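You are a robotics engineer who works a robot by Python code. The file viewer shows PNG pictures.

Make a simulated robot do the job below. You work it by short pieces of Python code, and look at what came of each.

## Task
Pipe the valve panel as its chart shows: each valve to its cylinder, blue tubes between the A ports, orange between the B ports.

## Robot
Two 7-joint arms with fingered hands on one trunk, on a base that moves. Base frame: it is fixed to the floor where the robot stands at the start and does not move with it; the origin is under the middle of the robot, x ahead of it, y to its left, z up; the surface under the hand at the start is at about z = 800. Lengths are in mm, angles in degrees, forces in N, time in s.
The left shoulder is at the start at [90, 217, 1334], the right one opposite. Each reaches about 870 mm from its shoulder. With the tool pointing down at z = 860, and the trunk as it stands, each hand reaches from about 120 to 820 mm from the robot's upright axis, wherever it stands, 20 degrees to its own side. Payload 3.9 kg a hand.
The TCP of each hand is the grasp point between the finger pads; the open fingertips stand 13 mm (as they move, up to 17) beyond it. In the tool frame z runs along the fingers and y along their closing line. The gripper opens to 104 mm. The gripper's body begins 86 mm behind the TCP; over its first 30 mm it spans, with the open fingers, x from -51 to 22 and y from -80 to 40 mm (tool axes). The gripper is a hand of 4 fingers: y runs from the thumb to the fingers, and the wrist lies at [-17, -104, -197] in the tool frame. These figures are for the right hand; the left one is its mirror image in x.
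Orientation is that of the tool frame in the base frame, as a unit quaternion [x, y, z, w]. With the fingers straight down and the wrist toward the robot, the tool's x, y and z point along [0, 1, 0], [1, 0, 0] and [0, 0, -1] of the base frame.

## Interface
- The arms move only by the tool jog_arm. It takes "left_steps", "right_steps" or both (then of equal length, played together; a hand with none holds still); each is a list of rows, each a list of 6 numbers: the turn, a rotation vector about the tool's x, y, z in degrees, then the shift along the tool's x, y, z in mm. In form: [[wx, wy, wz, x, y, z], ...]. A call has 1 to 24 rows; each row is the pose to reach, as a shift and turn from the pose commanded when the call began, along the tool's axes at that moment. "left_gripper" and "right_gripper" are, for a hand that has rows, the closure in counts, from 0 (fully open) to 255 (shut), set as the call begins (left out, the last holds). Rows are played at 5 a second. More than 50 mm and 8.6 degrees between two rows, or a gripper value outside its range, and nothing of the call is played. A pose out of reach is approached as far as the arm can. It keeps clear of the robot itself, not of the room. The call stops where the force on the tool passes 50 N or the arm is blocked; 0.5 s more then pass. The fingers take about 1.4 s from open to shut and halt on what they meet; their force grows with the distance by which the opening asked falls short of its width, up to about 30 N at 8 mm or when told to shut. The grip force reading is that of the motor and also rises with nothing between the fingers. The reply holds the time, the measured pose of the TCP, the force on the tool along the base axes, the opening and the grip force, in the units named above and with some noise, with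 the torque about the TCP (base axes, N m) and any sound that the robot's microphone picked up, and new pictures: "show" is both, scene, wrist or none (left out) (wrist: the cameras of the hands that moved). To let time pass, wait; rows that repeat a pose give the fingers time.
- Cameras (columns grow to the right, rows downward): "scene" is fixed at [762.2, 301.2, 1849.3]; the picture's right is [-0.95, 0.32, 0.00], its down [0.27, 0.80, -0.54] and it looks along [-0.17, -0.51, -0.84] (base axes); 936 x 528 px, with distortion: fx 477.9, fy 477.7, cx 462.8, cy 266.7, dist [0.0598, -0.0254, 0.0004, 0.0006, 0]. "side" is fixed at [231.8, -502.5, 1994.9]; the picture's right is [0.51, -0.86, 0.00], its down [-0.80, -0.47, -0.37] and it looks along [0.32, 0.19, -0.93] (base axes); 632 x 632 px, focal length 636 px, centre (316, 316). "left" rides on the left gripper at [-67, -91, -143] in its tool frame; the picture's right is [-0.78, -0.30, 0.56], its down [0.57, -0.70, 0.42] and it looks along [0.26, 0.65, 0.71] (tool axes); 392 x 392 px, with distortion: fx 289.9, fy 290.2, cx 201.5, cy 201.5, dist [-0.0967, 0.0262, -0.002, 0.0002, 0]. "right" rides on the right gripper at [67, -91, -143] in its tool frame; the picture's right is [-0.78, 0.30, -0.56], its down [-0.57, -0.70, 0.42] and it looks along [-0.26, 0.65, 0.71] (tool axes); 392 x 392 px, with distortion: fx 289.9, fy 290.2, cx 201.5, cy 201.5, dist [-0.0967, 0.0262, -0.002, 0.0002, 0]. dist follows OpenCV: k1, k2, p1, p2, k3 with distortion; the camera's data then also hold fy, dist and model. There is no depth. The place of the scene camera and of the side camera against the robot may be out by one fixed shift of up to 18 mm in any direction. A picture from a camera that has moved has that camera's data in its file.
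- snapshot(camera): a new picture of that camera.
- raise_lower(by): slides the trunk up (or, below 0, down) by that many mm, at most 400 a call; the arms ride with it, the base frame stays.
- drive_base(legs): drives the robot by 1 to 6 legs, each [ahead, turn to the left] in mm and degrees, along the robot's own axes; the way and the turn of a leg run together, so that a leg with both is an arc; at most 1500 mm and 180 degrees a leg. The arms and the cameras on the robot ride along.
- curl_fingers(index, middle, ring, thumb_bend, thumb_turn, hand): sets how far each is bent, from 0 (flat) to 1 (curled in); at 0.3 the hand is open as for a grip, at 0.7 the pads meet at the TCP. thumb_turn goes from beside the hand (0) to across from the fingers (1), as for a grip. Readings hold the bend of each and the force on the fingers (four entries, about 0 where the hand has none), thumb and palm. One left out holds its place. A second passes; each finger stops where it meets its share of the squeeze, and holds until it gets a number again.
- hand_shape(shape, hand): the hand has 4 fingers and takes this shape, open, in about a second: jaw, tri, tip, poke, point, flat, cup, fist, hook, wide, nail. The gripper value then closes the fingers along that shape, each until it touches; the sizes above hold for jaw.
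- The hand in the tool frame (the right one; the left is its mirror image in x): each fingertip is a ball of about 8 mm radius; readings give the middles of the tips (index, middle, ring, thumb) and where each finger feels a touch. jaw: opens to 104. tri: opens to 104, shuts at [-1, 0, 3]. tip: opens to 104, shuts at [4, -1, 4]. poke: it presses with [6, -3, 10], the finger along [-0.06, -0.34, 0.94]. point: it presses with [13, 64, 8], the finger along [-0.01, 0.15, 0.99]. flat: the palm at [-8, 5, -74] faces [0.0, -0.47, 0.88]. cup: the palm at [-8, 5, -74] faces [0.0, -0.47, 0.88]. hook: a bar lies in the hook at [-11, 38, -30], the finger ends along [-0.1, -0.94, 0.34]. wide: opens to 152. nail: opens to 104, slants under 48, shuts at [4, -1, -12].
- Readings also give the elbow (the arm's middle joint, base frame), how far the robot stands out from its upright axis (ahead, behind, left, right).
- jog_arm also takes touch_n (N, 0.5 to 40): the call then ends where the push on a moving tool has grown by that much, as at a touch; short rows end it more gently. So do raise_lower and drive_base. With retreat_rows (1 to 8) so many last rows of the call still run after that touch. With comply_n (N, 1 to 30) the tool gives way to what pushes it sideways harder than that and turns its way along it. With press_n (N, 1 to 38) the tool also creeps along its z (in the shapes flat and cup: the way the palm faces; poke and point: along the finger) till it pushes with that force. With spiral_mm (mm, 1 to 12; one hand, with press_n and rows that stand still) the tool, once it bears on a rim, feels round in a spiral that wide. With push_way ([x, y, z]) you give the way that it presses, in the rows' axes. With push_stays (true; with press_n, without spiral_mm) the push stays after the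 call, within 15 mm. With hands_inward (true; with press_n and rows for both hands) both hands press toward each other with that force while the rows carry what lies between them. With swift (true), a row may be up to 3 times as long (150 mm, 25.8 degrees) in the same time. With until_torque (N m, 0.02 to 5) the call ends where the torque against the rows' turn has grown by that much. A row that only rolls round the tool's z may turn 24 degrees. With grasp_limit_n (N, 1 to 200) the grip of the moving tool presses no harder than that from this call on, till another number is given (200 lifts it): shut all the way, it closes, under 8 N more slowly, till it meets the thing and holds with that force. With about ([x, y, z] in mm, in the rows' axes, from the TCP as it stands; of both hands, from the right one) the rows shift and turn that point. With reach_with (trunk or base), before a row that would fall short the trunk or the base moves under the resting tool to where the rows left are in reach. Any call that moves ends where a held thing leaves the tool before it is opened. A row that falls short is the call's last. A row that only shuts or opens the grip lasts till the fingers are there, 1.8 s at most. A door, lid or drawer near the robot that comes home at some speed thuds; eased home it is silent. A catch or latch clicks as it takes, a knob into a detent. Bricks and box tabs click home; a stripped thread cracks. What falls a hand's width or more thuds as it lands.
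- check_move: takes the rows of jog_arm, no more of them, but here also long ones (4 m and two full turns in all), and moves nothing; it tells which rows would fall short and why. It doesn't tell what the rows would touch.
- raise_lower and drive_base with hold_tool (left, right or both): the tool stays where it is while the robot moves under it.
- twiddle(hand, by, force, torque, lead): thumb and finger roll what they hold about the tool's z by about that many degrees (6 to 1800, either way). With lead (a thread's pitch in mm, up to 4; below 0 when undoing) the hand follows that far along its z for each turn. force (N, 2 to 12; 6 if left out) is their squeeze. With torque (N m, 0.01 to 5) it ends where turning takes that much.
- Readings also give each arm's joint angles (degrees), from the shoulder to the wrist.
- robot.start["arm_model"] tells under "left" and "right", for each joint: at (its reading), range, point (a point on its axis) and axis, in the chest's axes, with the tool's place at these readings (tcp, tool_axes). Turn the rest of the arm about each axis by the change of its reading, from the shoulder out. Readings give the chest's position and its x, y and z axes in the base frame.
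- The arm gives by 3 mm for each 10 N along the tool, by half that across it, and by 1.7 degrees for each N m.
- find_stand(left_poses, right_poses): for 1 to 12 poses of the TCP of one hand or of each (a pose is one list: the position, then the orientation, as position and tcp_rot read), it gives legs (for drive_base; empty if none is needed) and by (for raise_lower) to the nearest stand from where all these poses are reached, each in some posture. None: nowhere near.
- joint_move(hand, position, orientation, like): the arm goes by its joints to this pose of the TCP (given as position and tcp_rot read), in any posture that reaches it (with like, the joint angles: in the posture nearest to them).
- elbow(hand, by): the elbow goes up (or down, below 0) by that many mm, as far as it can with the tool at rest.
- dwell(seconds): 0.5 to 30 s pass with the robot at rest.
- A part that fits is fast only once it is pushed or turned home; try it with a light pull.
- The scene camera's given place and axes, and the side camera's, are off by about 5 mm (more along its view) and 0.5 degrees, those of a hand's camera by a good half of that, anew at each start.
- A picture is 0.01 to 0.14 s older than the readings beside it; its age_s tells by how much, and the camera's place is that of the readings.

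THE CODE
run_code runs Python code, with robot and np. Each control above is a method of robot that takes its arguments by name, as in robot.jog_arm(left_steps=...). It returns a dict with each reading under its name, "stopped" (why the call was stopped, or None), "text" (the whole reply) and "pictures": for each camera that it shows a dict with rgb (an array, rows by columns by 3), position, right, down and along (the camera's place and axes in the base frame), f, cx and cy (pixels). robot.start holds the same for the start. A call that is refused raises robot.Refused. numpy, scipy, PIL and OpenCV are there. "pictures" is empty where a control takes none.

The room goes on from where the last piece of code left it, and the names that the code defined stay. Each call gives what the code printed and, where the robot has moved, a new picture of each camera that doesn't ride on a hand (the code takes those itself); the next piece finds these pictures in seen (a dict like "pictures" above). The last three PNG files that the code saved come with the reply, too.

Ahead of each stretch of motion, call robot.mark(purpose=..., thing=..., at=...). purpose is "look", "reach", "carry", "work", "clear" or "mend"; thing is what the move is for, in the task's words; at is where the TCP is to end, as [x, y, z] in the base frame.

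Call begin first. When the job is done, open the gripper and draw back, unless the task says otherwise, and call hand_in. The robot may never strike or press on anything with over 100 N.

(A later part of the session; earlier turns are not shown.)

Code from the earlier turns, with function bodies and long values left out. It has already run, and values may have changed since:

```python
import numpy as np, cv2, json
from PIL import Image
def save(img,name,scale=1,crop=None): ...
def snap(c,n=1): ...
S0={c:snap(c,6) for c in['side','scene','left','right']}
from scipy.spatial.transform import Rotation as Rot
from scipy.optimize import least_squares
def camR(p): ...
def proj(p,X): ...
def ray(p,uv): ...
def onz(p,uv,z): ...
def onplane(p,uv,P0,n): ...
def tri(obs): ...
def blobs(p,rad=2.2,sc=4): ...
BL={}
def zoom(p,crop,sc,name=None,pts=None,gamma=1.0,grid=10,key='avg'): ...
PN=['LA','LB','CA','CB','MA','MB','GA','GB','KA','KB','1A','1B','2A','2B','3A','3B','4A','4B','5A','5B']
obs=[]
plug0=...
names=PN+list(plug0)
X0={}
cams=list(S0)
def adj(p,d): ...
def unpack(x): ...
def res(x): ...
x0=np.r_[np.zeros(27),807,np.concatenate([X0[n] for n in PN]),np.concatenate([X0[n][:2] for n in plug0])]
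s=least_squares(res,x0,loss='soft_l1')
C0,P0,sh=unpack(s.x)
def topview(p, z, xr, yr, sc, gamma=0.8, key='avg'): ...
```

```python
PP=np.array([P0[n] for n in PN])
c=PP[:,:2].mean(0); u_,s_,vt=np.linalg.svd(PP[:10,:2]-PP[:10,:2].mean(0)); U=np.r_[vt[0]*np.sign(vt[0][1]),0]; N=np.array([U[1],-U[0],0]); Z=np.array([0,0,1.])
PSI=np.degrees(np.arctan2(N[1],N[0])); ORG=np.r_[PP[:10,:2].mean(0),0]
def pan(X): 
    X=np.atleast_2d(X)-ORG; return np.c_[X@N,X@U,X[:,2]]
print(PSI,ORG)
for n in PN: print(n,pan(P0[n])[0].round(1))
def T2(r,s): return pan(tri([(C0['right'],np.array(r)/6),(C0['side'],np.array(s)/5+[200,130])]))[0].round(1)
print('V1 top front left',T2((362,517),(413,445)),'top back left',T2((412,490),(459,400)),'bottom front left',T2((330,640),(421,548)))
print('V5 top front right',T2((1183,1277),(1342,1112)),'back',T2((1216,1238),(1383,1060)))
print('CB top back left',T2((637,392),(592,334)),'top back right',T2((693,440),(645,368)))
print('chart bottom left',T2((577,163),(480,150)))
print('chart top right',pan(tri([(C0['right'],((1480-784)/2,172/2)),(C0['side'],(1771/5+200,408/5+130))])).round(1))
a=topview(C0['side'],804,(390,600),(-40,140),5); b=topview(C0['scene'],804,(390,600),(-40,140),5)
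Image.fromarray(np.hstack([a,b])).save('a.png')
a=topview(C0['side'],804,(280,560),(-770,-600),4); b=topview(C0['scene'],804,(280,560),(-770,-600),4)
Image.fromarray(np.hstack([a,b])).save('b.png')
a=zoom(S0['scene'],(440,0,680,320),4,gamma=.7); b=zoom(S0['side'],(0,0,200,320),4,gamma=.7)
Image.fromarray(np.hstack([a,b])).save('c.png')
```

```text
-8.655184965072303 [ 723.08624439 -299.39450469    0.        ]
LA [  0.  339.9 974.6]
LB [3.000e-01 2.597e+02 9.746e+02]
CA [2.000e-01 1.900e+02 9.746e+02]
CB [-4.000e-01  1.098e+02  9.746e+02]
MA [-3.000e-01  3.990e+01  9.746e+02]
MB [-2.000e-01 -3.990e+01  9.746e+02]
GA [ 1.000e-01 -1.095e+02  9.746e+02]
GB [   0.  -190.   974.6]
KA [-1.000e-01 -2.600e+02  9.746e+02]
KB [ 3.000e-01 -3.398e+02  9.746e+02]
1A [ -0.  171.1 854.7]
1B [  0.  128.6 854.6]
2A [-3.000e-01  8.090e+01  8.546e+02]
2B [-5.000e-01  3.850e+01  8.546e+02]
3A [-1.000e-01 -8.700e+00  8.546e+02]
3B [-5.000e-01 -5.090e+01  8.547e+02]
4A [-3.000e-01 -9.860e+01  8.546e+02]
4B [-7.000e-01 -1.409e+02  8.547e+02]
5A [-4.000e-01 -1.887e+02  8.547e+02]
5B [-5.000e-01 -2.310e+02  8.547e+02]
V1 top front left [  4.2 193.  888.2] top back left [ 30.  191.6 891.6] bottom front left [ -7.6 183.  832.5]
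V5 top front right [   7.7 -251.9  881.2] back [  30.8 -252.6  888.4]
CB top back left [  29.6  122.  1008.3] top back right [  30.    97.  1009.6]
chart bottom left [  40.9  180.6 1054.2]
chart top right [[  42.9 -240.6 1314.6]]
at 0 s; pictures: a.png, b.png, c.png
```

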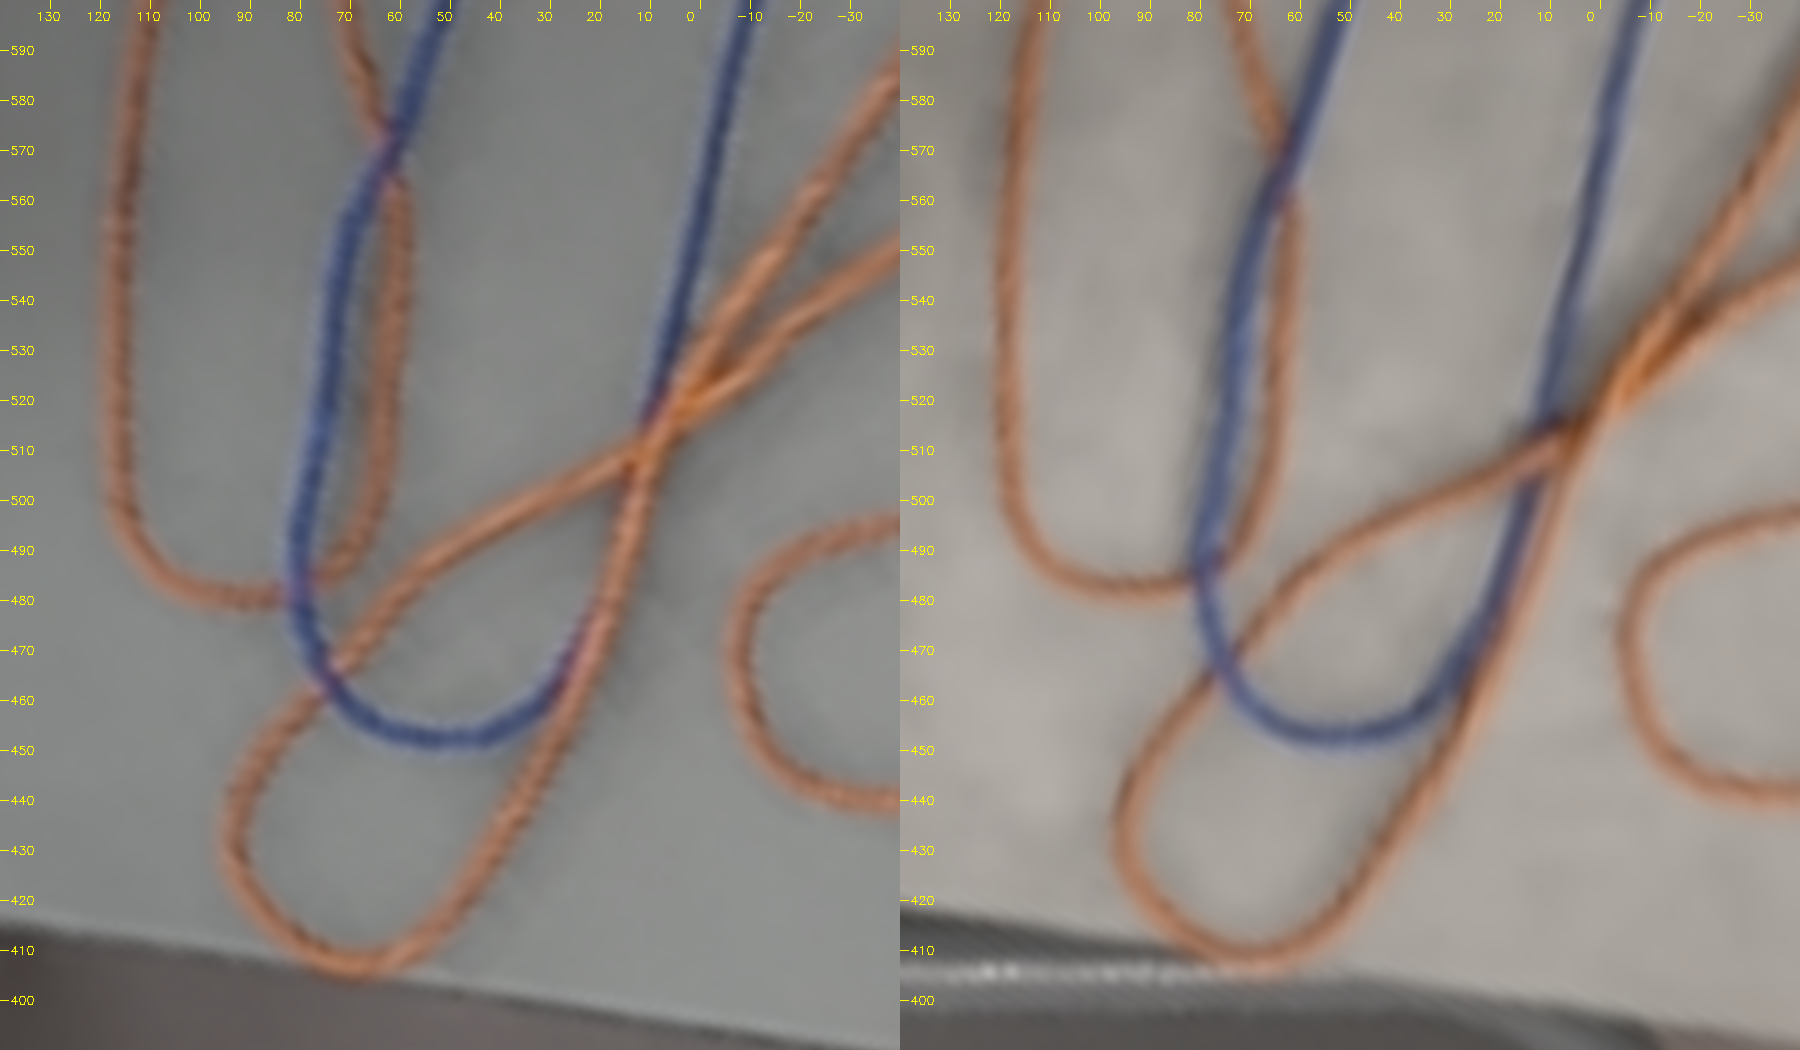

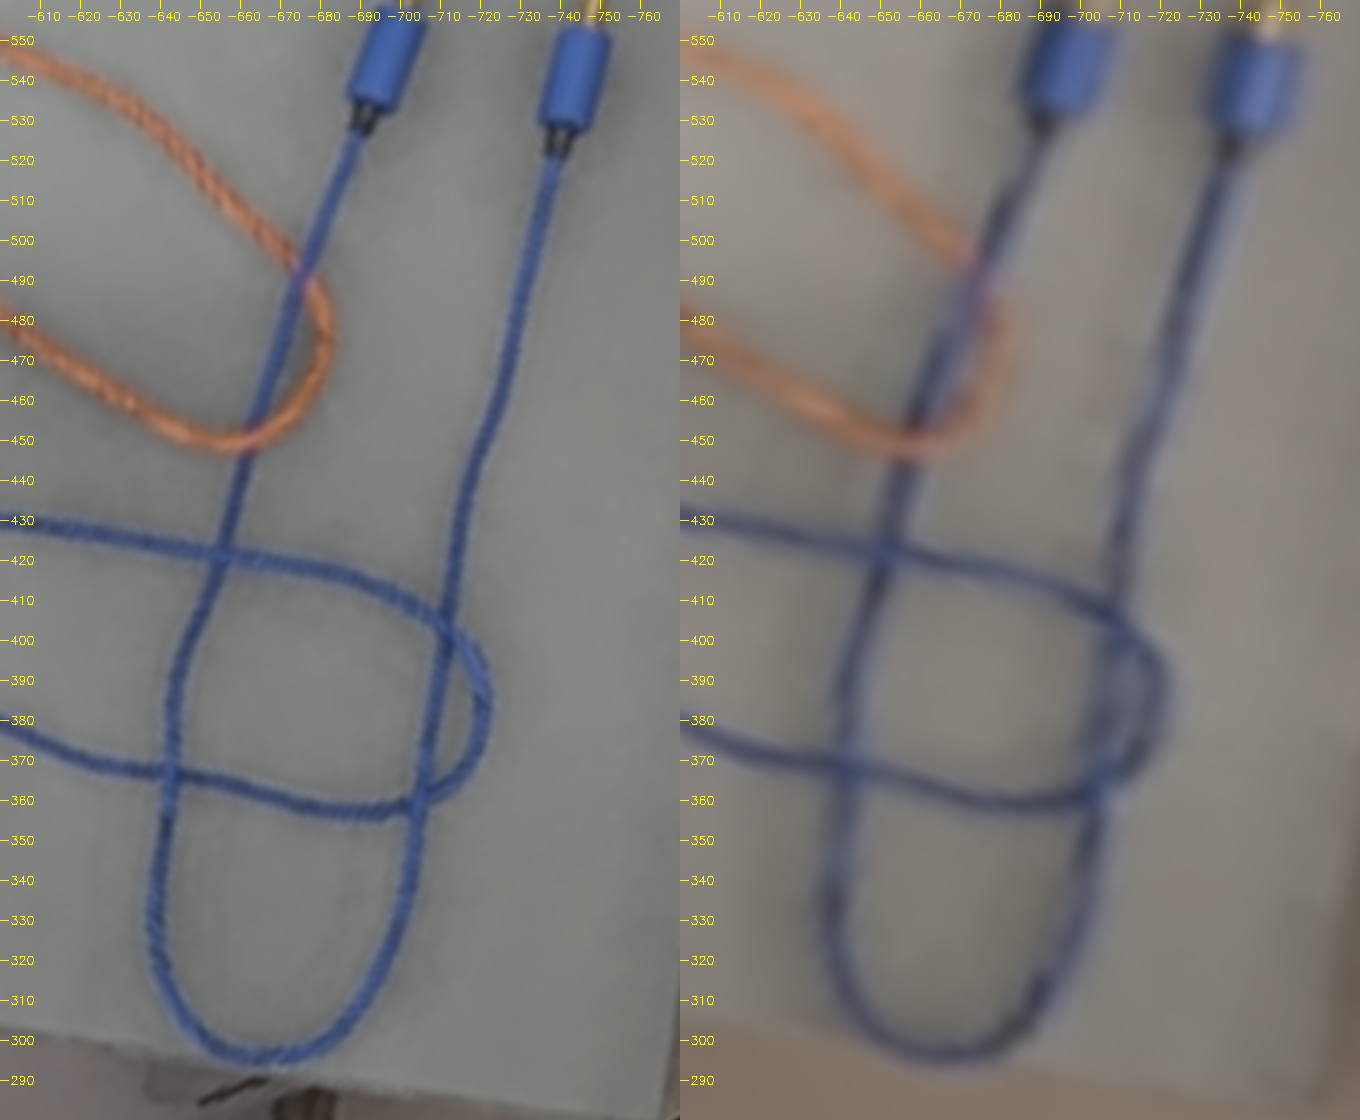

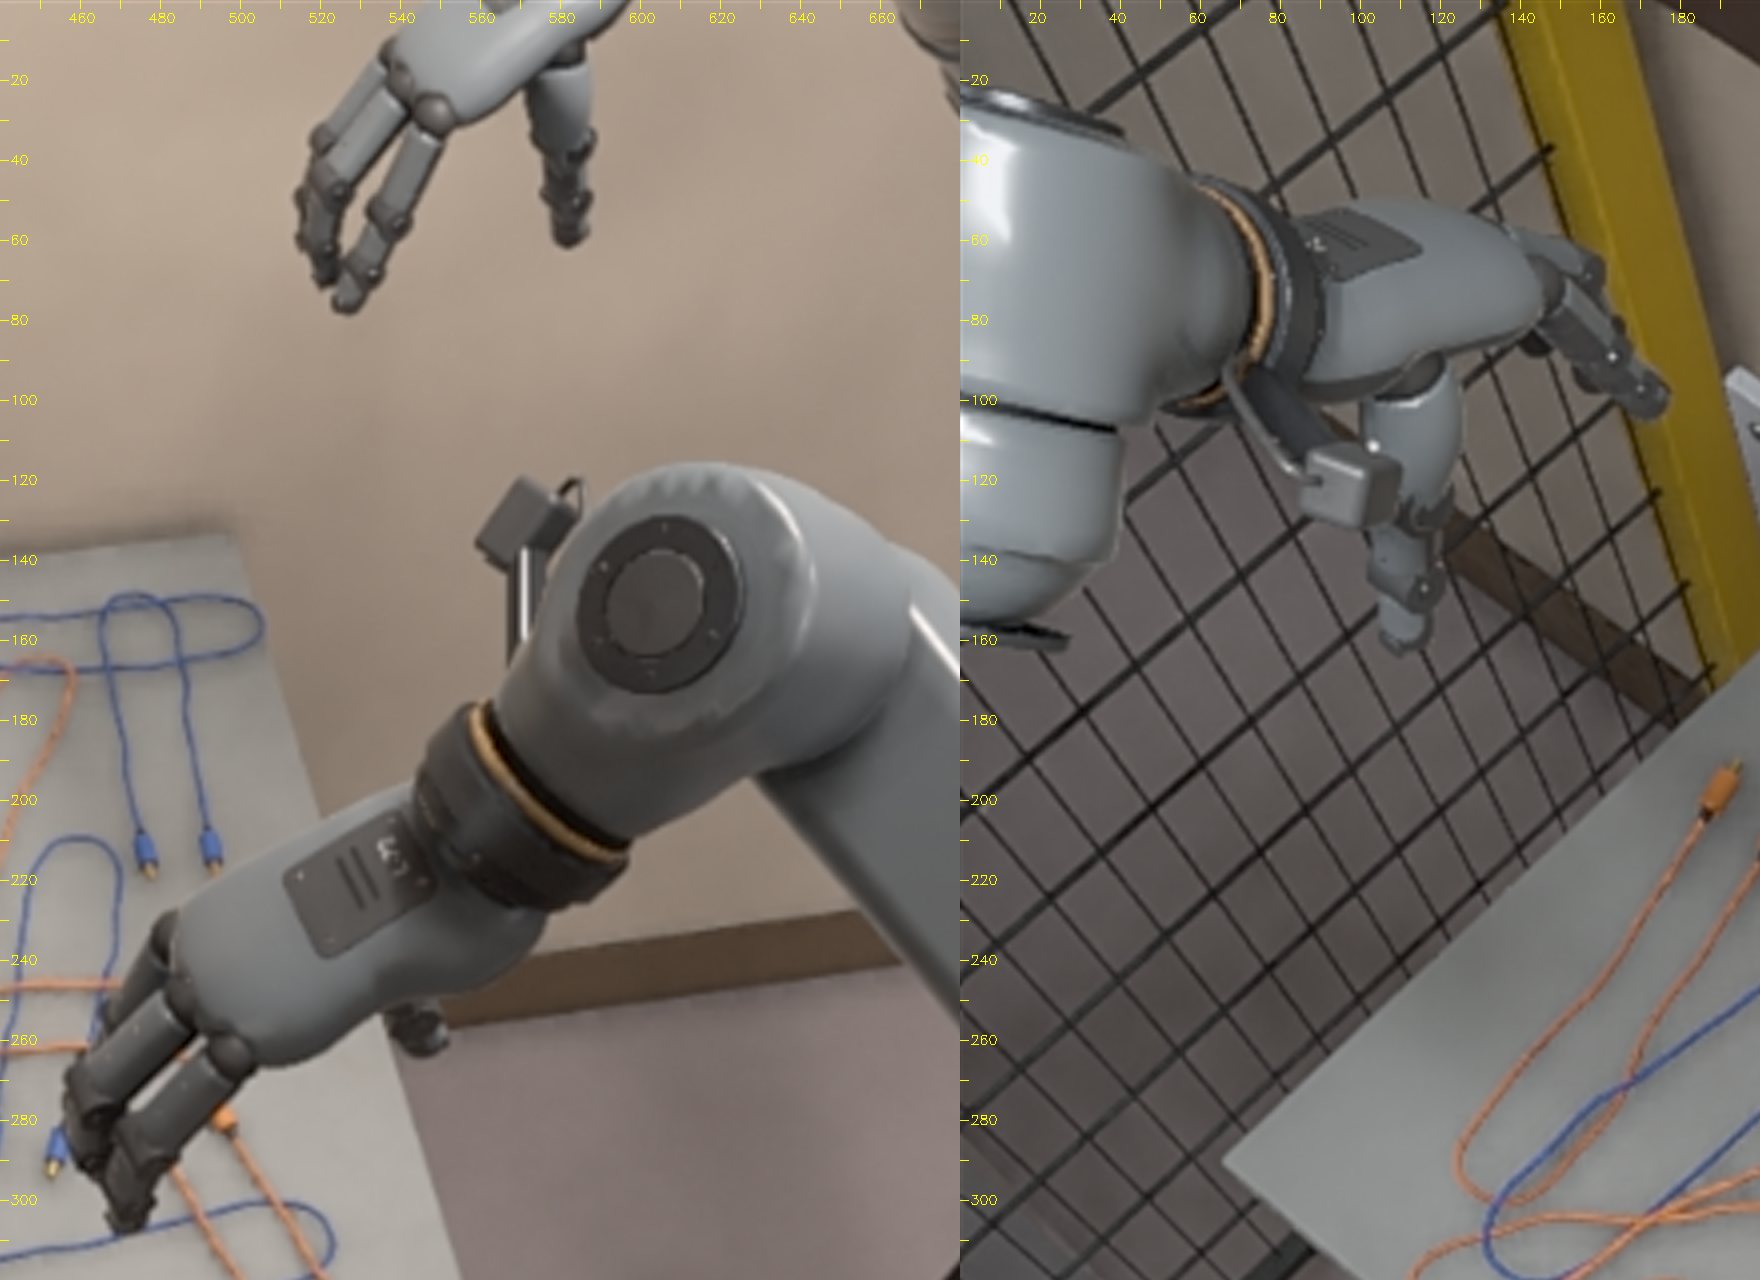

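```python
AM=robot.start['arm_model']
print({k:np.array(AM[k]['tool_axes']).round(2).tolist() for k in AM})
def fk(h,q,pts=False):
    m=AM[h]; R=np.eye(3); t=np.zeros(3); P=[]; A=[]
    for i in range(7):
        a=np.array(m['axis'][i]); a=a/np.linalg.norm(a); p=np.array(m['point'][i])
        P.append(R@p+t); A.append(R@a)
        Ri=Rot.from_rotvec(a*np.radians(q[i]-m['at'][i])).as_matrix()
        t=R@(p-Ri@p)+t; R=R@Ri
    pos=R@np.array(m['tcp'])+t; Rt=R@np.array(m['tool_axes']).T
    return (pos,Rt,np.array(P),np.array(A)) if pts else (pos,Rt)
def toolR(psi,th,h='right',roll=0):
    a=np.array([np.cos(np.radians(psi)),np.sin(np.radians(psi)),0]); t=np.radians(th)
    x=a*np.cos(t)+Z*np.sin(t); z=a*np.sin(t)-Z*np.cos(t)
    if h=='left': x=-x
    R=np.c_[x,np.cross(z,x),z]
    return Rot.from_rotvec(a*np.radians(roll)).as_matrix()@R
def ik(h,pos,R,chest,q0,it=80):
    cp,hd=chest; Rc=Rot.from_euler('z',hd,degrees=True).as_matrix()
    p=Rc.T@(np.array(pos)-cp); Rg=Rc.T@R
    rg=np.array(AM[h]['range']); lo,hi=rg[:,0]+2,rg[:,1]-2; mid=rg.mean(1); sp=(hi-lo)/2
    q=np.clip(np.array(q0,float),lo,hi)
    for k in range(it):
        ps,Rt,P,A=fk(h,q,True)
        e=np.r_[(p-ps)/200,Rot.from_matrix(Rg@Rt.T).as_rotvec()]
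        J=np.vstack([np.cross(A,ps-P).T/200,A.T])
        Ji=J.T@np.linalg.inv(J@J.T+1e-3*np.eye(6))
        g=-((q-mid)/sp)**5*.3*(k<it-12)
        dq=Ji@e+(np.eye(7)-Ji@J)@g
        dq*=min(1,.25/np.abs(dq).max())
        q=np.clip(q+np.degrees(dq),lo,hi)
    ps,Rt,P,A=fk(h,q,True)
    return q,np.linalg.norm(p-ps)+np.degrees(Rot.from_matrix(Rg@Rt.T).magnitude()),Rc@P[3]+cp
HD0={'O1a':4,'O1b':0,'B1a':-20,'B1b':-8,'O2a':-35,'O2b':-52,'O3a':-84,'O3b':-84,'B2a':-7,'B2b':-7,'B3a':62,'B3b':58,'O4a':-10,'O4b':-7,'O5a':58,'O5b':62,'B4a':83,'B4b':81,'B5a':-18,'B5b':-11}
def survey(h,chest,th,keys):
    q0=[40,30,30,90,50,-40,0] if h=='right' else [40,30,-30,90,-50,-40,0]
    for n in keys:
        ps=PSI if n in PN else HD0[n]
        X=P0[n]-(14*N if n in PN else 0)
        best=None
        for qq in (q0,AM[h]['at']):
            q,e,el=ik(h,X,toolR(ps,th,h),chest,qq,50)
            if best is None or e<best[1]-.5: best=(q,e,el)
        print(h[0],n,best[0].round(0),round(best[1],1),best[2].round(0))
K=['LA','CA','MA','KB','1A','3A','5B','O1a','B1a','O2b','O3b','B2a','B3a','O5b','B4b','B5b']
survey('right',(np.array([0,0,1200.]),0),30,K)
survey('left',(np.array([0,0,1200.]),0),30,['LA','CA','CB','1A','2B','O1a','B1a','O2b','O3b','B2a'])
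for uv in [(624,437),(590,371),(572,365),(597,455),(722,425)]:
    print(uv,[onz(C0['scene'],uv,z)[0].round(0) for z in(200,250)])
```

```text
{'left': [[-0.0, 1.0, -0.0], [1.0, 0.0, -0.0], [-0.0, -0.0, -1.0]], 'right': [[-0.0, 1.0, 0.0], [1.0, 0.0, 0.0], [0.0, 0.0, -1.0]]}
r LA [ 91. -15. -83.   8.  50. -90. 156.] 61.5 [ 318.  -42. 1175.]
r CA [ 63. -14.   1.  38. -45. -96. 131.] 0.0 [ 322. -104. 1083.]
r MA [ 46.  -6.   5.  65. -48. -93. 112.] 0.0 [ 298. -162. 1017.]
r KB [ 53.  14.  53.  58. -49. -63.  74.] 0.0 [ 328. -276. 1056.]
r 1A [ 59. -14.   7.  24. -53. -82. 141.] 0.0 [ 315. -109. 1067.]
r 3A [ 37.  -4.   7.  58. -48. -79. 119.] 0.0 [ 270. -183.  985.]
r 5B [ 42.   1.  44.  58. -55. -58.  93.] 0.0 [ 288. -223.  998.]
r O1a [ 75. -21. -59.   4.  10. -75. 160.] 135.3 [ 297.  -41. 1116.]
r B1a [ 66. -18. -33.  18. -11. -93. 168.] 74.1 [ 307.  -70. 1091.]
r O2b [  62.  -21.   33.   17.  -65. -106.  170.] 52.9 [ 309.  -88. 1075.]
r O3b [103. -21. 145.  80.  38.  75. -12.] 22.6 [ 327.  -49. 1203.]
r B2a [ 39.  -9. -10.  47. -44. -83. 136.] 0.0 [ 268. -150.  992.]
r B3a [  6.  19.  -4.  97.  18. -55.  46.] 0.0 [ 130. -316.  931.]
r O5b [  5.  25.  16.  90.  39. -58.  22.] 0.0 [ 124. -352.  945.]
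r B4b [-21.  29.  29. 107.  70. -68.  -5.] 0.0 [ -11. -374.  965.]
r B5b [ 37.  21.  63.  48. -40. -42.  71.] 0.0 [ 265. -330. 1006.]
l LA [ 65.  -9. -22.  38. -22. -90. 127.] 0.0 [ 331.  114. 1091.]
l CA [  99.  -15. -119.   23.   89.  -81.  153.] 25.7 [ 322.   43. 1192.]
l CB [  99.  -21. -117.    9.   87.  -83.  151.] 110.9 [ 301.   20. 1181.]
l 1A [  90.  -15. -127.   25.   88.  -75.  162.] 74.0 [ 321.   55. 1150.]
l 2B [  97.  -15. -120.   29.   89.  -81.  168.] 189.9 [ 322.   45. 1182.]
l O1a [ 60.  -9. -28.  16. -20. -76. 148.] 0.0 [ 321.  119. 1069.]
l B1a [ 42.  -6. -38.  49. -23. -77. 132.] 0.0 [274. 150. 997.]
l O2b [ 25.   1. -53.  79. -22. -72. 113.] 0.0 [211. 192. 945.]
l O3b [ 34.  -3. -72.  77.  -9. -62. 106.] 0.0 [237. 163. 965.]
l B2a [  89.  -16. -127.   30.   89.  -78.  170.] 120.8 [ 321.   55. 1147.]
(624, 437) [array([128., 112., 200.]), array([147., 118., 250.])]
(590, 371) [array([ 131., -125.,  200.]), array([ 150., -112.,  250.])]
(572, 365) [array([ 181., -165.,  200.]), array([ 199., -151.,  250.])]
(597, 455) [array([238., 135., 200.]), array([254., 140., 250.])]
(722, 425) [array([-198.,  176.,  200.]), array([-169.,  180.,  250.])]
at 0 s; pictures: none, as the robot has not moved
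```

```python
robot.mark(purpose='reach',thing='orange tube plug',at=[float(v) for v in P0['O4b'].round()])
r=robot.hand_shape(shape='tip',hand='right')
print(r['text'])
LAST=r
S1={c:snap(c,3) for c in['scene','right','side']}
a=zoom(S1['scene'],(490,0,620,100),7,gamma=.7); b=zoom(S1['right'],(42,42,392,392),2,gamma=.7)
Image.fromarray(np.hstack([a,b])).save('a.png')
```

```text
t: 0.9
left_position: [587.8, -3.1, 1288.6]
left_tcp_rot: [0.706, 0.708, 0.001, -0.001]
left_ft_force: [-0.7, -0.5, -0.6]
left_wrist_torque: [0.0, -0.02, 0.01]
left_gripper_width: 103.6
left_grip_force: 0.2
left_shape: jaw
left_bend: [0.3, 0.3, 0.3, 0.3, 0.98]
left_finger forces: [0.1, 0.0, 0.1, 0.0, 0.0, 0.0]
left_fingertips: [[-12.6, 59.3, 3.6], [11.6, 59.9, 4.4], [34.8, 60.1, 0.6], [0.3, -60.2, 1.1]]
left_joint angles: [93.9, 48.4, -65.4, 107.7, 68.7, -90.1, 78.2]
left_elbow: [351.7, 329.3, 1399.4]
right_position: [328.6, -414.5, 1279.5]
right_tcp_rot: [0.708, 0.707, -0.001, 0.0]
right_ft_force: [-0.7, 0.6, -1.4]
right_wrist_torque: [0.03, 0.0, 0.0]
right_gripper_width: 98.0
right_grip_force: 0.2
right_shape: tip
right_bend: [0.32, 0.9, 0.93, 0.3, 0.98]
right_finger forces: [0.0, 0.1, 0.0, 0.0, 0.1, 0.0]
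right_fingertips: [[11.8, 58.1, 3.4], [-10.8, -3.5, -40.4], [-29.8, -7.1, -50.6], [0.8, -59.7, 1.1]]
right_joint angles: [-41.0, 65.4, 78.3, 143.8, 96.2, -90.6, 23.6]
right_elbow: [-50.1, -484.3, 1259.5]
trunk travel left (down, up): [-766.0, 174.0]
robot x, y, heading: [2.9, 2.1, -0.0]
stands out: [664.0, 235.0, 389.0, 552.0]
chest position: [0.8, -0.1, 1312.1]
chest axes: [[1.0, 0.0, -0.0001], [0.0, 1.0, 0.0001], [0.0001, -0.0001, 1.0]]
at 1 s; pictures: scene, side, a.png
```

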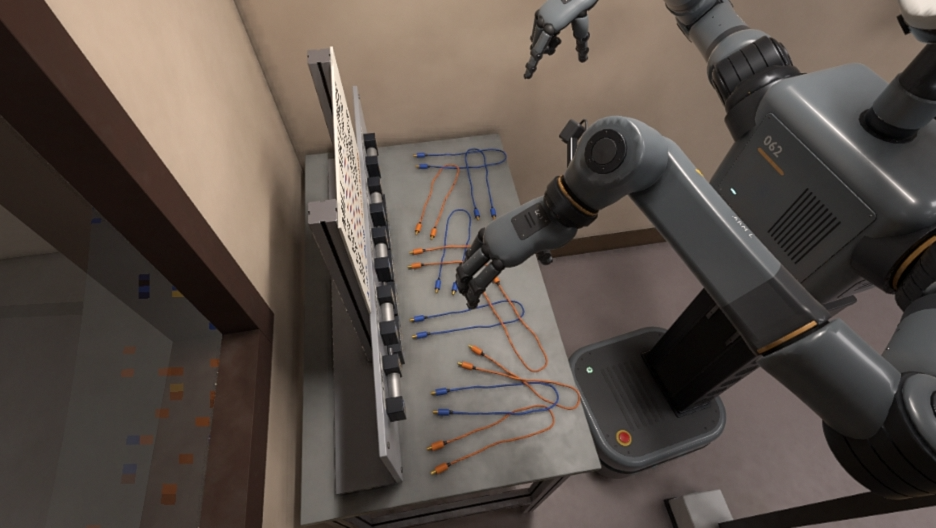

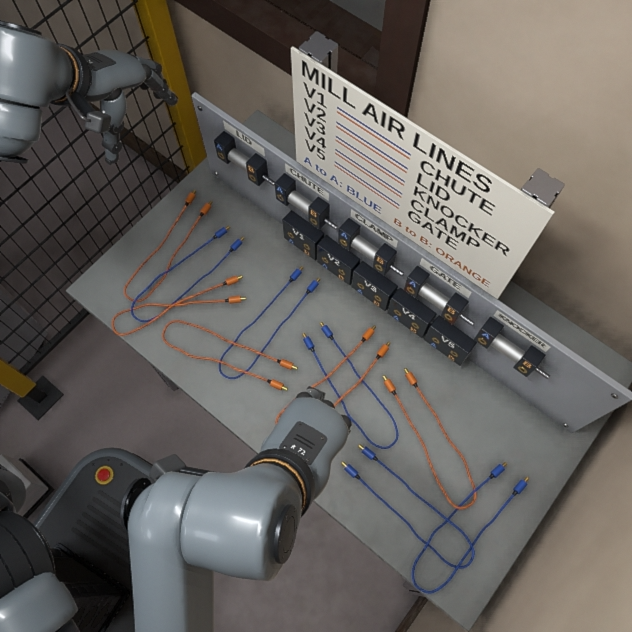

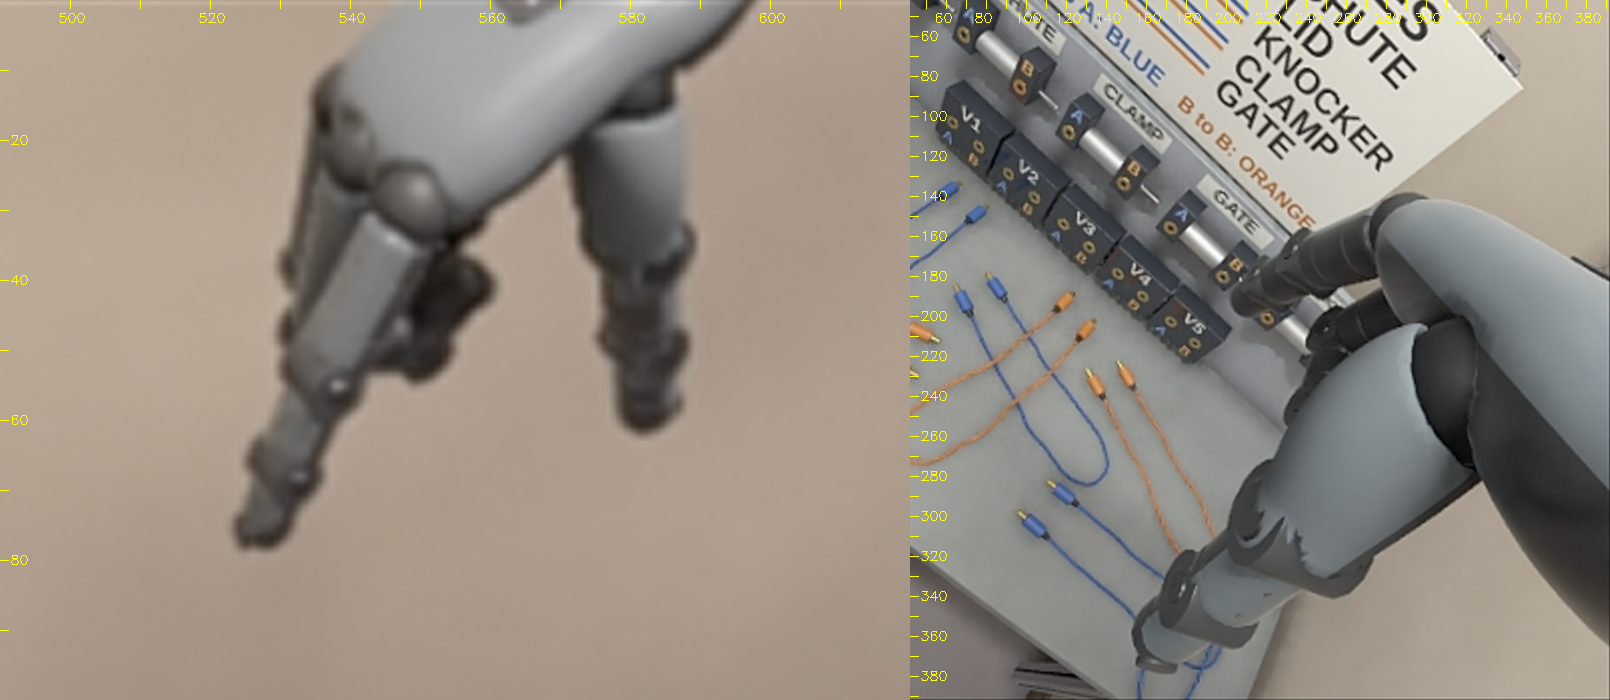

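```python
import time
def rodr(a,ang):
    K=np.array([[0,-a[2],a[1]],[a[2],0,-a[0]],[-a[1],a[0],0]]); return np.eye(3)+np.sin(ang)[:,None,None]*K+(1-np.cos(ang))[:,None,None]*(K@K)
def fkb(h,Q):
    m=AM[h]; n=len(Q); R=np.tile(np.eye(3),(n,1,1)); t=np.zeros((n,3)); P=[];A=[]
    for i in range(7):
        a=np.array(m['axis'][i]); a=a/np.linalg.norm(a); p=np.array(m['point'][i])
        P.append(R@p+t); A.append(R@a)
        Ri=rodr(a,np.radians(Q[:,i]-m['at'][i]))
        t=np.einsum('nij,nj->ni',R,p-Ri@p)+t; R=R@Ri
    return R@np.array(m['tcp'])+t, R@np.array(m['tool_axes']).T, np.stack(P,1), np.stack(A,1)
def ikb(h,pos,Rg,Q0,it=60):
    rg=np.array(AM[h]['range']); lo,hi=rg[:,0]+2,rg[:,1]-2; mid=rg.mean(1); sp=(hi-lo)/2
    Q=np.clip(np.array(Q0,float),lo,hi)
    for k in range(it):
        ps,Rt,P,A=fkb(h,Q)
        e=np.c_[(pos-ps)/200,Rot.from_matrix(Rg@Rt.transpose(0,2,1)).as_rotvec()]
        J=np.concatenate([np.cross(A,ps[:,None]-P)/200,A],2).transpose(0,2,1)
        Ji=J.transpose(0,2,1)@np.linalg.inv(J@J.transpose(0,2,1)+1e-3*np.eye(6))
        g=-((Q-mid)/sp)**5*.4*(k<it-10)
        dq=np.einsum('nij,nj->ni',Ji,e)+np.einsum('nij,nj->ni',np.eye(7)-Ji@J,g)
        dq*=np.minimum(1,.25/np.abs(dq).max(1))[:,None]
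        Q=np.clip(Q+np.degrees(dq),lo,hi)
    ps,Rt,P,A=fkb(h,Q)
    err=np.linalg.norm(pos-ps,axis=1)+np.degrees(Rot.from_matrix(Rg@Rt.transpose(0,2,1)).magnitude())
    mar=np.minimum(Q-rg[:,0],rg[:,1]-Q); mar[:,3]=np.minimum(Q[:,3]-22,144-Q[:,3])
    return Q,err,mar.min(1),P[:,3]
TH=32
def keypose(h,n,roll):
    sg=1 if h=='right' else -1
    if n in PN: return P0[n]-14*N,toolR(PSI,TH,h,sg*roll)
    return P0[n],toolR(HD0[n],TH,h)
print((toolR(0,TH,'right',33)@[-17,-104,-197]).round())
def evalstand(h,st,keys,roll=35):
    Rc=Rot.from_euler('z',st[2],degrees=True).as_matrix(); cp=np.array([st[0],st[1],st[3]])
    ps=[];Rs=[]
    for n in keys:
        p,R=keypose(h,n,roll); ps.append(Rc.T@(p-cp)); Rs.append(Rc.T@R)
    q0=[30,30,30,80,0,-60,60] if h=='right' else [30,30,-30,80,0,-60,60]
    Q,e,m,el=ikb(h,np.array(ps),np.array(Rs),np.tile(q0,(len(keys),1)))
    return Q,np.where(e>1,-e,m),el@Rc.T+cp
KR=['3A','3B','4A','5A','5B','MA','GA','GB','KA','KB','B3a','B3b','O4a','O4b','O5a','O5b','B4a','B4b','B5a','B5b','B2a','B2b','1A','CA']
KL=['O1a','O1b','B1a','B1b','O2a','O2b','O3a','O3b','LA','LB','CA','CB','1A','1B','2A','2B','4B','MB','B2a','B2b']
print(KR);print(KL)
for st in [(0,0,0,1200),(110,0,0,1200),(110,0,0,1280),(110,-20,-15,1220),(110,-40,-25,1220),(110,-100,-20,1220),(110,-150,-9,1220),(90,-250,-9,1220)]:
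    print(st); print('  R',evalstand('right',st,KR)[1].round().astype(int).tolist()); print('  L',evalstand('left',st,KL)[1].round().astype(int).tolist())
```

```text
[-119.    1.  189.]
['3A', '3B', '4A', '5A', '5B', 'MA', 'GA', 'GB', 'KA', 'KB', 'B3a', 'B3b', 'O4a', 'O4b', 'O5a', 'O5b', 'B4a', 'B4b', 'B5a', 'B5b', 'B2a', 'B2b', '1A', 'CA']
['O1a', 'O1b', 'B1a', 'B1b', 'O2a', 'O2b', 'O3a', 'O3b', 'LA', 'LB', 'CA', 'CB', '1A', '1B', '2A', '2B', '4B', 'MB', 'B2a', 'B2b']
(0, 0, 0, 1200)
  R [27, 28, 30, 34, 37, 18, 23, 27, 29, 22, 46, 38, 25, 28, 54, 54, 47, 38, 37, 29, 17, 20, 19, 17]
  L [2, 2, 19, 6, 19, 24, 21, 21, 23, 19, 15, -4, -2, -19, -59, -91, -269, -141, -139, -195]
(110, 0, 0, 1200)
  R [25, 25, 26, 28, 29, 7, 10, 15, 17, 17, 26, 20, 25, 28, 42, 35, 34, 28, 36, 42, 16, 18, 17, 8]
  L [15, 14, 18, 9, 18, 24, 21, 19, 11, 12, 12, 8, 11, 8, 4, -30, -336, -1275, -266, -147]
(110, 0, 0, 1280)
  R [27, 29, 32, 36, 38, 18, 20, 22, 23, 27, 39, 34, 25, 27, 48, 46, 42, 36, 34, 39, 17, 19, 18, 16]
  L [15, 14, 18, 9, 18, 23, 18, 18, 21, 16, 12, 7, 9, 6, -11, -1171, -394, -1499, -153, -215]
(110, -20, -15, 1220)
  R [25, 27, 30, 34, 35, 13, 15, 17, 19, 23, 38, 31, 22, 26, 51, 43, 37, 30, 34, 39, 12, 15, 14, 13]
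  L [18, 18, 22, 14, 23, 29, 29, 28, 10, 10, 10, 10, 15, 13, 10, 8, -114, 4, 6, 4]
(110, -40, -25, 1220)
  R [22, 25, 27, 33, 35, 16, 18, 21, 23, 27, 45, 38, 19, 23, 49, 48, 39, 31, 33, 37, 5, 9, 10, 10]
  L [20, 19, 24, 17, 25, 30, 34, 33, 9, 8, 9, 9, 17, 15, 13, 11, -16, 6, 10, 7]
(110, -100, -20, 1220)
  R [19, 22, 25, 30, 33, 13, 14, 16, 18, 20, 42, 36, 17, 21, 46, 39, 28, 20, 31, 36, 3, 7, 7, 7]
  L [22, 22, 26, 19, 29, 26, 31, 30, 9, 8, 8, 9, 19, 17, 15, 13, -2, 7, 12, 9]
(110, -150, -9, 1220)
  R [18, 20, 23, 28, 30, 10, 10, 10, 12, 14, 35, 31, 16, 20, 36, 29, 17, 11, 30, 34, 4, 7, 7, 6]
  L [24, 23, 28, 21, 31, 28, 31, 28, 11, 10, 10, 10, 21, 18, 16, 13, -6, 8, 12, 9]
(90, -250, -9, 1220)
  R [12, 15, 17, 22, 25, 9, 10, 10, 11, 12, 37, 34, 9, 13, 37, 31, 13, 8, 25, 30, -120, -93, -47, -25]
  L [28, 28, 33, 26, 30, 24, 22, 18, 21, 12, 11, 10, 27, 24, 22, 19, 9, 10, 18, 16]
at 1 s; pictures: none, as the robot has not moved
```

```python
zoom(S0['scene'],(420,300,760,528),4,'a.png',gamma=.5)
zoom(S0['side'],(0,260,260,560),4,'b.png',gamma=.5)
zoom(S0['right'],(0,250,260,392),4,'c.png',gamma=.5)
for st in [(110,-40,-25,1220),(110,-40,-25,1160),(120,-50,-30,1200),(120,-50,-30,1260),(130,-40,-28,1220)]:
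    print(st)
    for roll in(35,50):
        Q,m,el=evalstand('left',st,['LA','CB','2B','4B','MB','O1a','O3b'],roll)
        print(' roll',roll,m.round(),Q[[0,3,4]].round().astype(int).tolist(),el[3].round())
    Q,m,el=evalstand('right',st,['3A','MA','KB','B3a','B4b','B5b','B2b'],35); print(' R',m.round(),Q[[0,1]].round().astype(int).tolist(),el[0].round())
```

```text
(110, -40, -25, 1220)
 roll 35 [  9.   9.  11. -16.   6.  20.  33.] [[18, -4, 14, 115, -17, -106, 109], [68, -21, -36, 18, 6, -73, 170], [44, -17, -19, 71, -20, -102, 157]] [ 403. -118. 1118.]
 roll 50 [ 10.  13.  12. -15.   8.  20.  33.] [[10, 15, 11, 120, 17, -105, 130], [47, -21, -18, 44, -15, -70, 170], [36, -15, -18, 83, -13, -96, 158]] [ 386.  -78. 1046.]
 R [22. 16. 27. 45. 31. 37.  9.] [[30, -1, -30, 78, 0, -82, 131], [41, -3, -31, 86, 4, -99, 136]] [ 248. -310.  982.]
(110, -40, -25, 1160)
 roll 35 [  4.   2.  10. -11.   5.  18.  28.] [[32, -12, 24, 115, -30, -111, 97], [63, -21, -23, 34, -8, -85, 170], [50, -18, -15, 73, -20, -109, 154]] [ 405. -109. 1043.]
 roll 50 [ 9.  5. 12. -1.  7. 18. 28.] [[11, 36, 7, 125, 38, -106, 147], [48, -21, -19, 53, -12, -80, 170], [42, -16, -15, 85, -12, -103, 157]] [389. -79. 989.]
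 R [22.  9. 20. 37. 23. 39. 10.] [[34, -1, -28, 84, 2, -90, 131], [47, -2, -29, 88, 8, -106, 137]] [ 261. -317.  932.]
(120, -50, -30, 1200)
 roll 35 [ 6.  5. 12. -1.  6. 20. 29.] [[21, -8, 25, 121, -23, -109, 100], [49, -20, -18, 45, -20, -86, 170], [39, -17, -14, 81, -27, -107, 151]] [ 400. -113. 1032.]
 roll 50 [11.  8. 13.  2.  8. 20. 29.] [[0, 29, 15, 128, 31, -104, 140], [37, -18, -18, 61, -17, -79, 170], [32, -15, -14, 92, -17, -101, 155]] [384. -82. 994.]
 R [21. 15. 26. 44. 28. 37.  7.] [[34, -2, -36, 78, 3, -84, 134], [46, -4, -37, 85, 10, -100, 140]] [ 251. -327.  973.]
(120, -50, -30, 1260)
 roll 35 [13. 13. 12. -8.  7. 20. 35.] [[7, 0, 15, 120, -11, -102, 112], [51, -21, -15, 32, -23, -75, 170], [33, -16, -17, 79, -26, -100, 155]] [ 399. -119. 1099.]
 roll 50 [15. 15. 13. -1.  9. 20. 35.] [[0, 14, 16, 123, 18, -100, 127], [37, -20, -14, 51, -22, -68, 170], [26, -14, -16, 89, -17, -93, 156]] [ 376.  -86. 1054.]
 R [19. 18. 33. 41. 37. 33.  4.] [[32, -4, -37, 70, 1, -75, 135], [40, -5, -39, 81, 5, -92, 139]] [ 244. -318. 1026.]
(130, -40, -28, 1220)
 roll 35 [  7.   7.  11. -23.   6.  19.  33.] [[14, -5, 15, 121, -18, -108, 108], [54, -21, -20, 35, -18, -81, 170], [38, -17, -18, 78, -24, -105, 155]] [ 413. -106. 1070.]
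 roll 50 [  9.  11.  12. -10.   8.  19.  33.] [[4, 16, 13, 127, 19, -106, 132], [39, -21, -18, 54, -19, -74, 170], [31, -15, -18, 89, -16, -98, 158]] [ 389.  -76. 1023.]
 R [22. 16. 26. 44. 30. 37.  9.] [[29, -1, -33, 80, 0, -82, 132], [40, -3, -34, 88, 5, -99, 137]] [ 249. -312.  978.]
at 1 s; pictures: a.png, b.png, c.png
```

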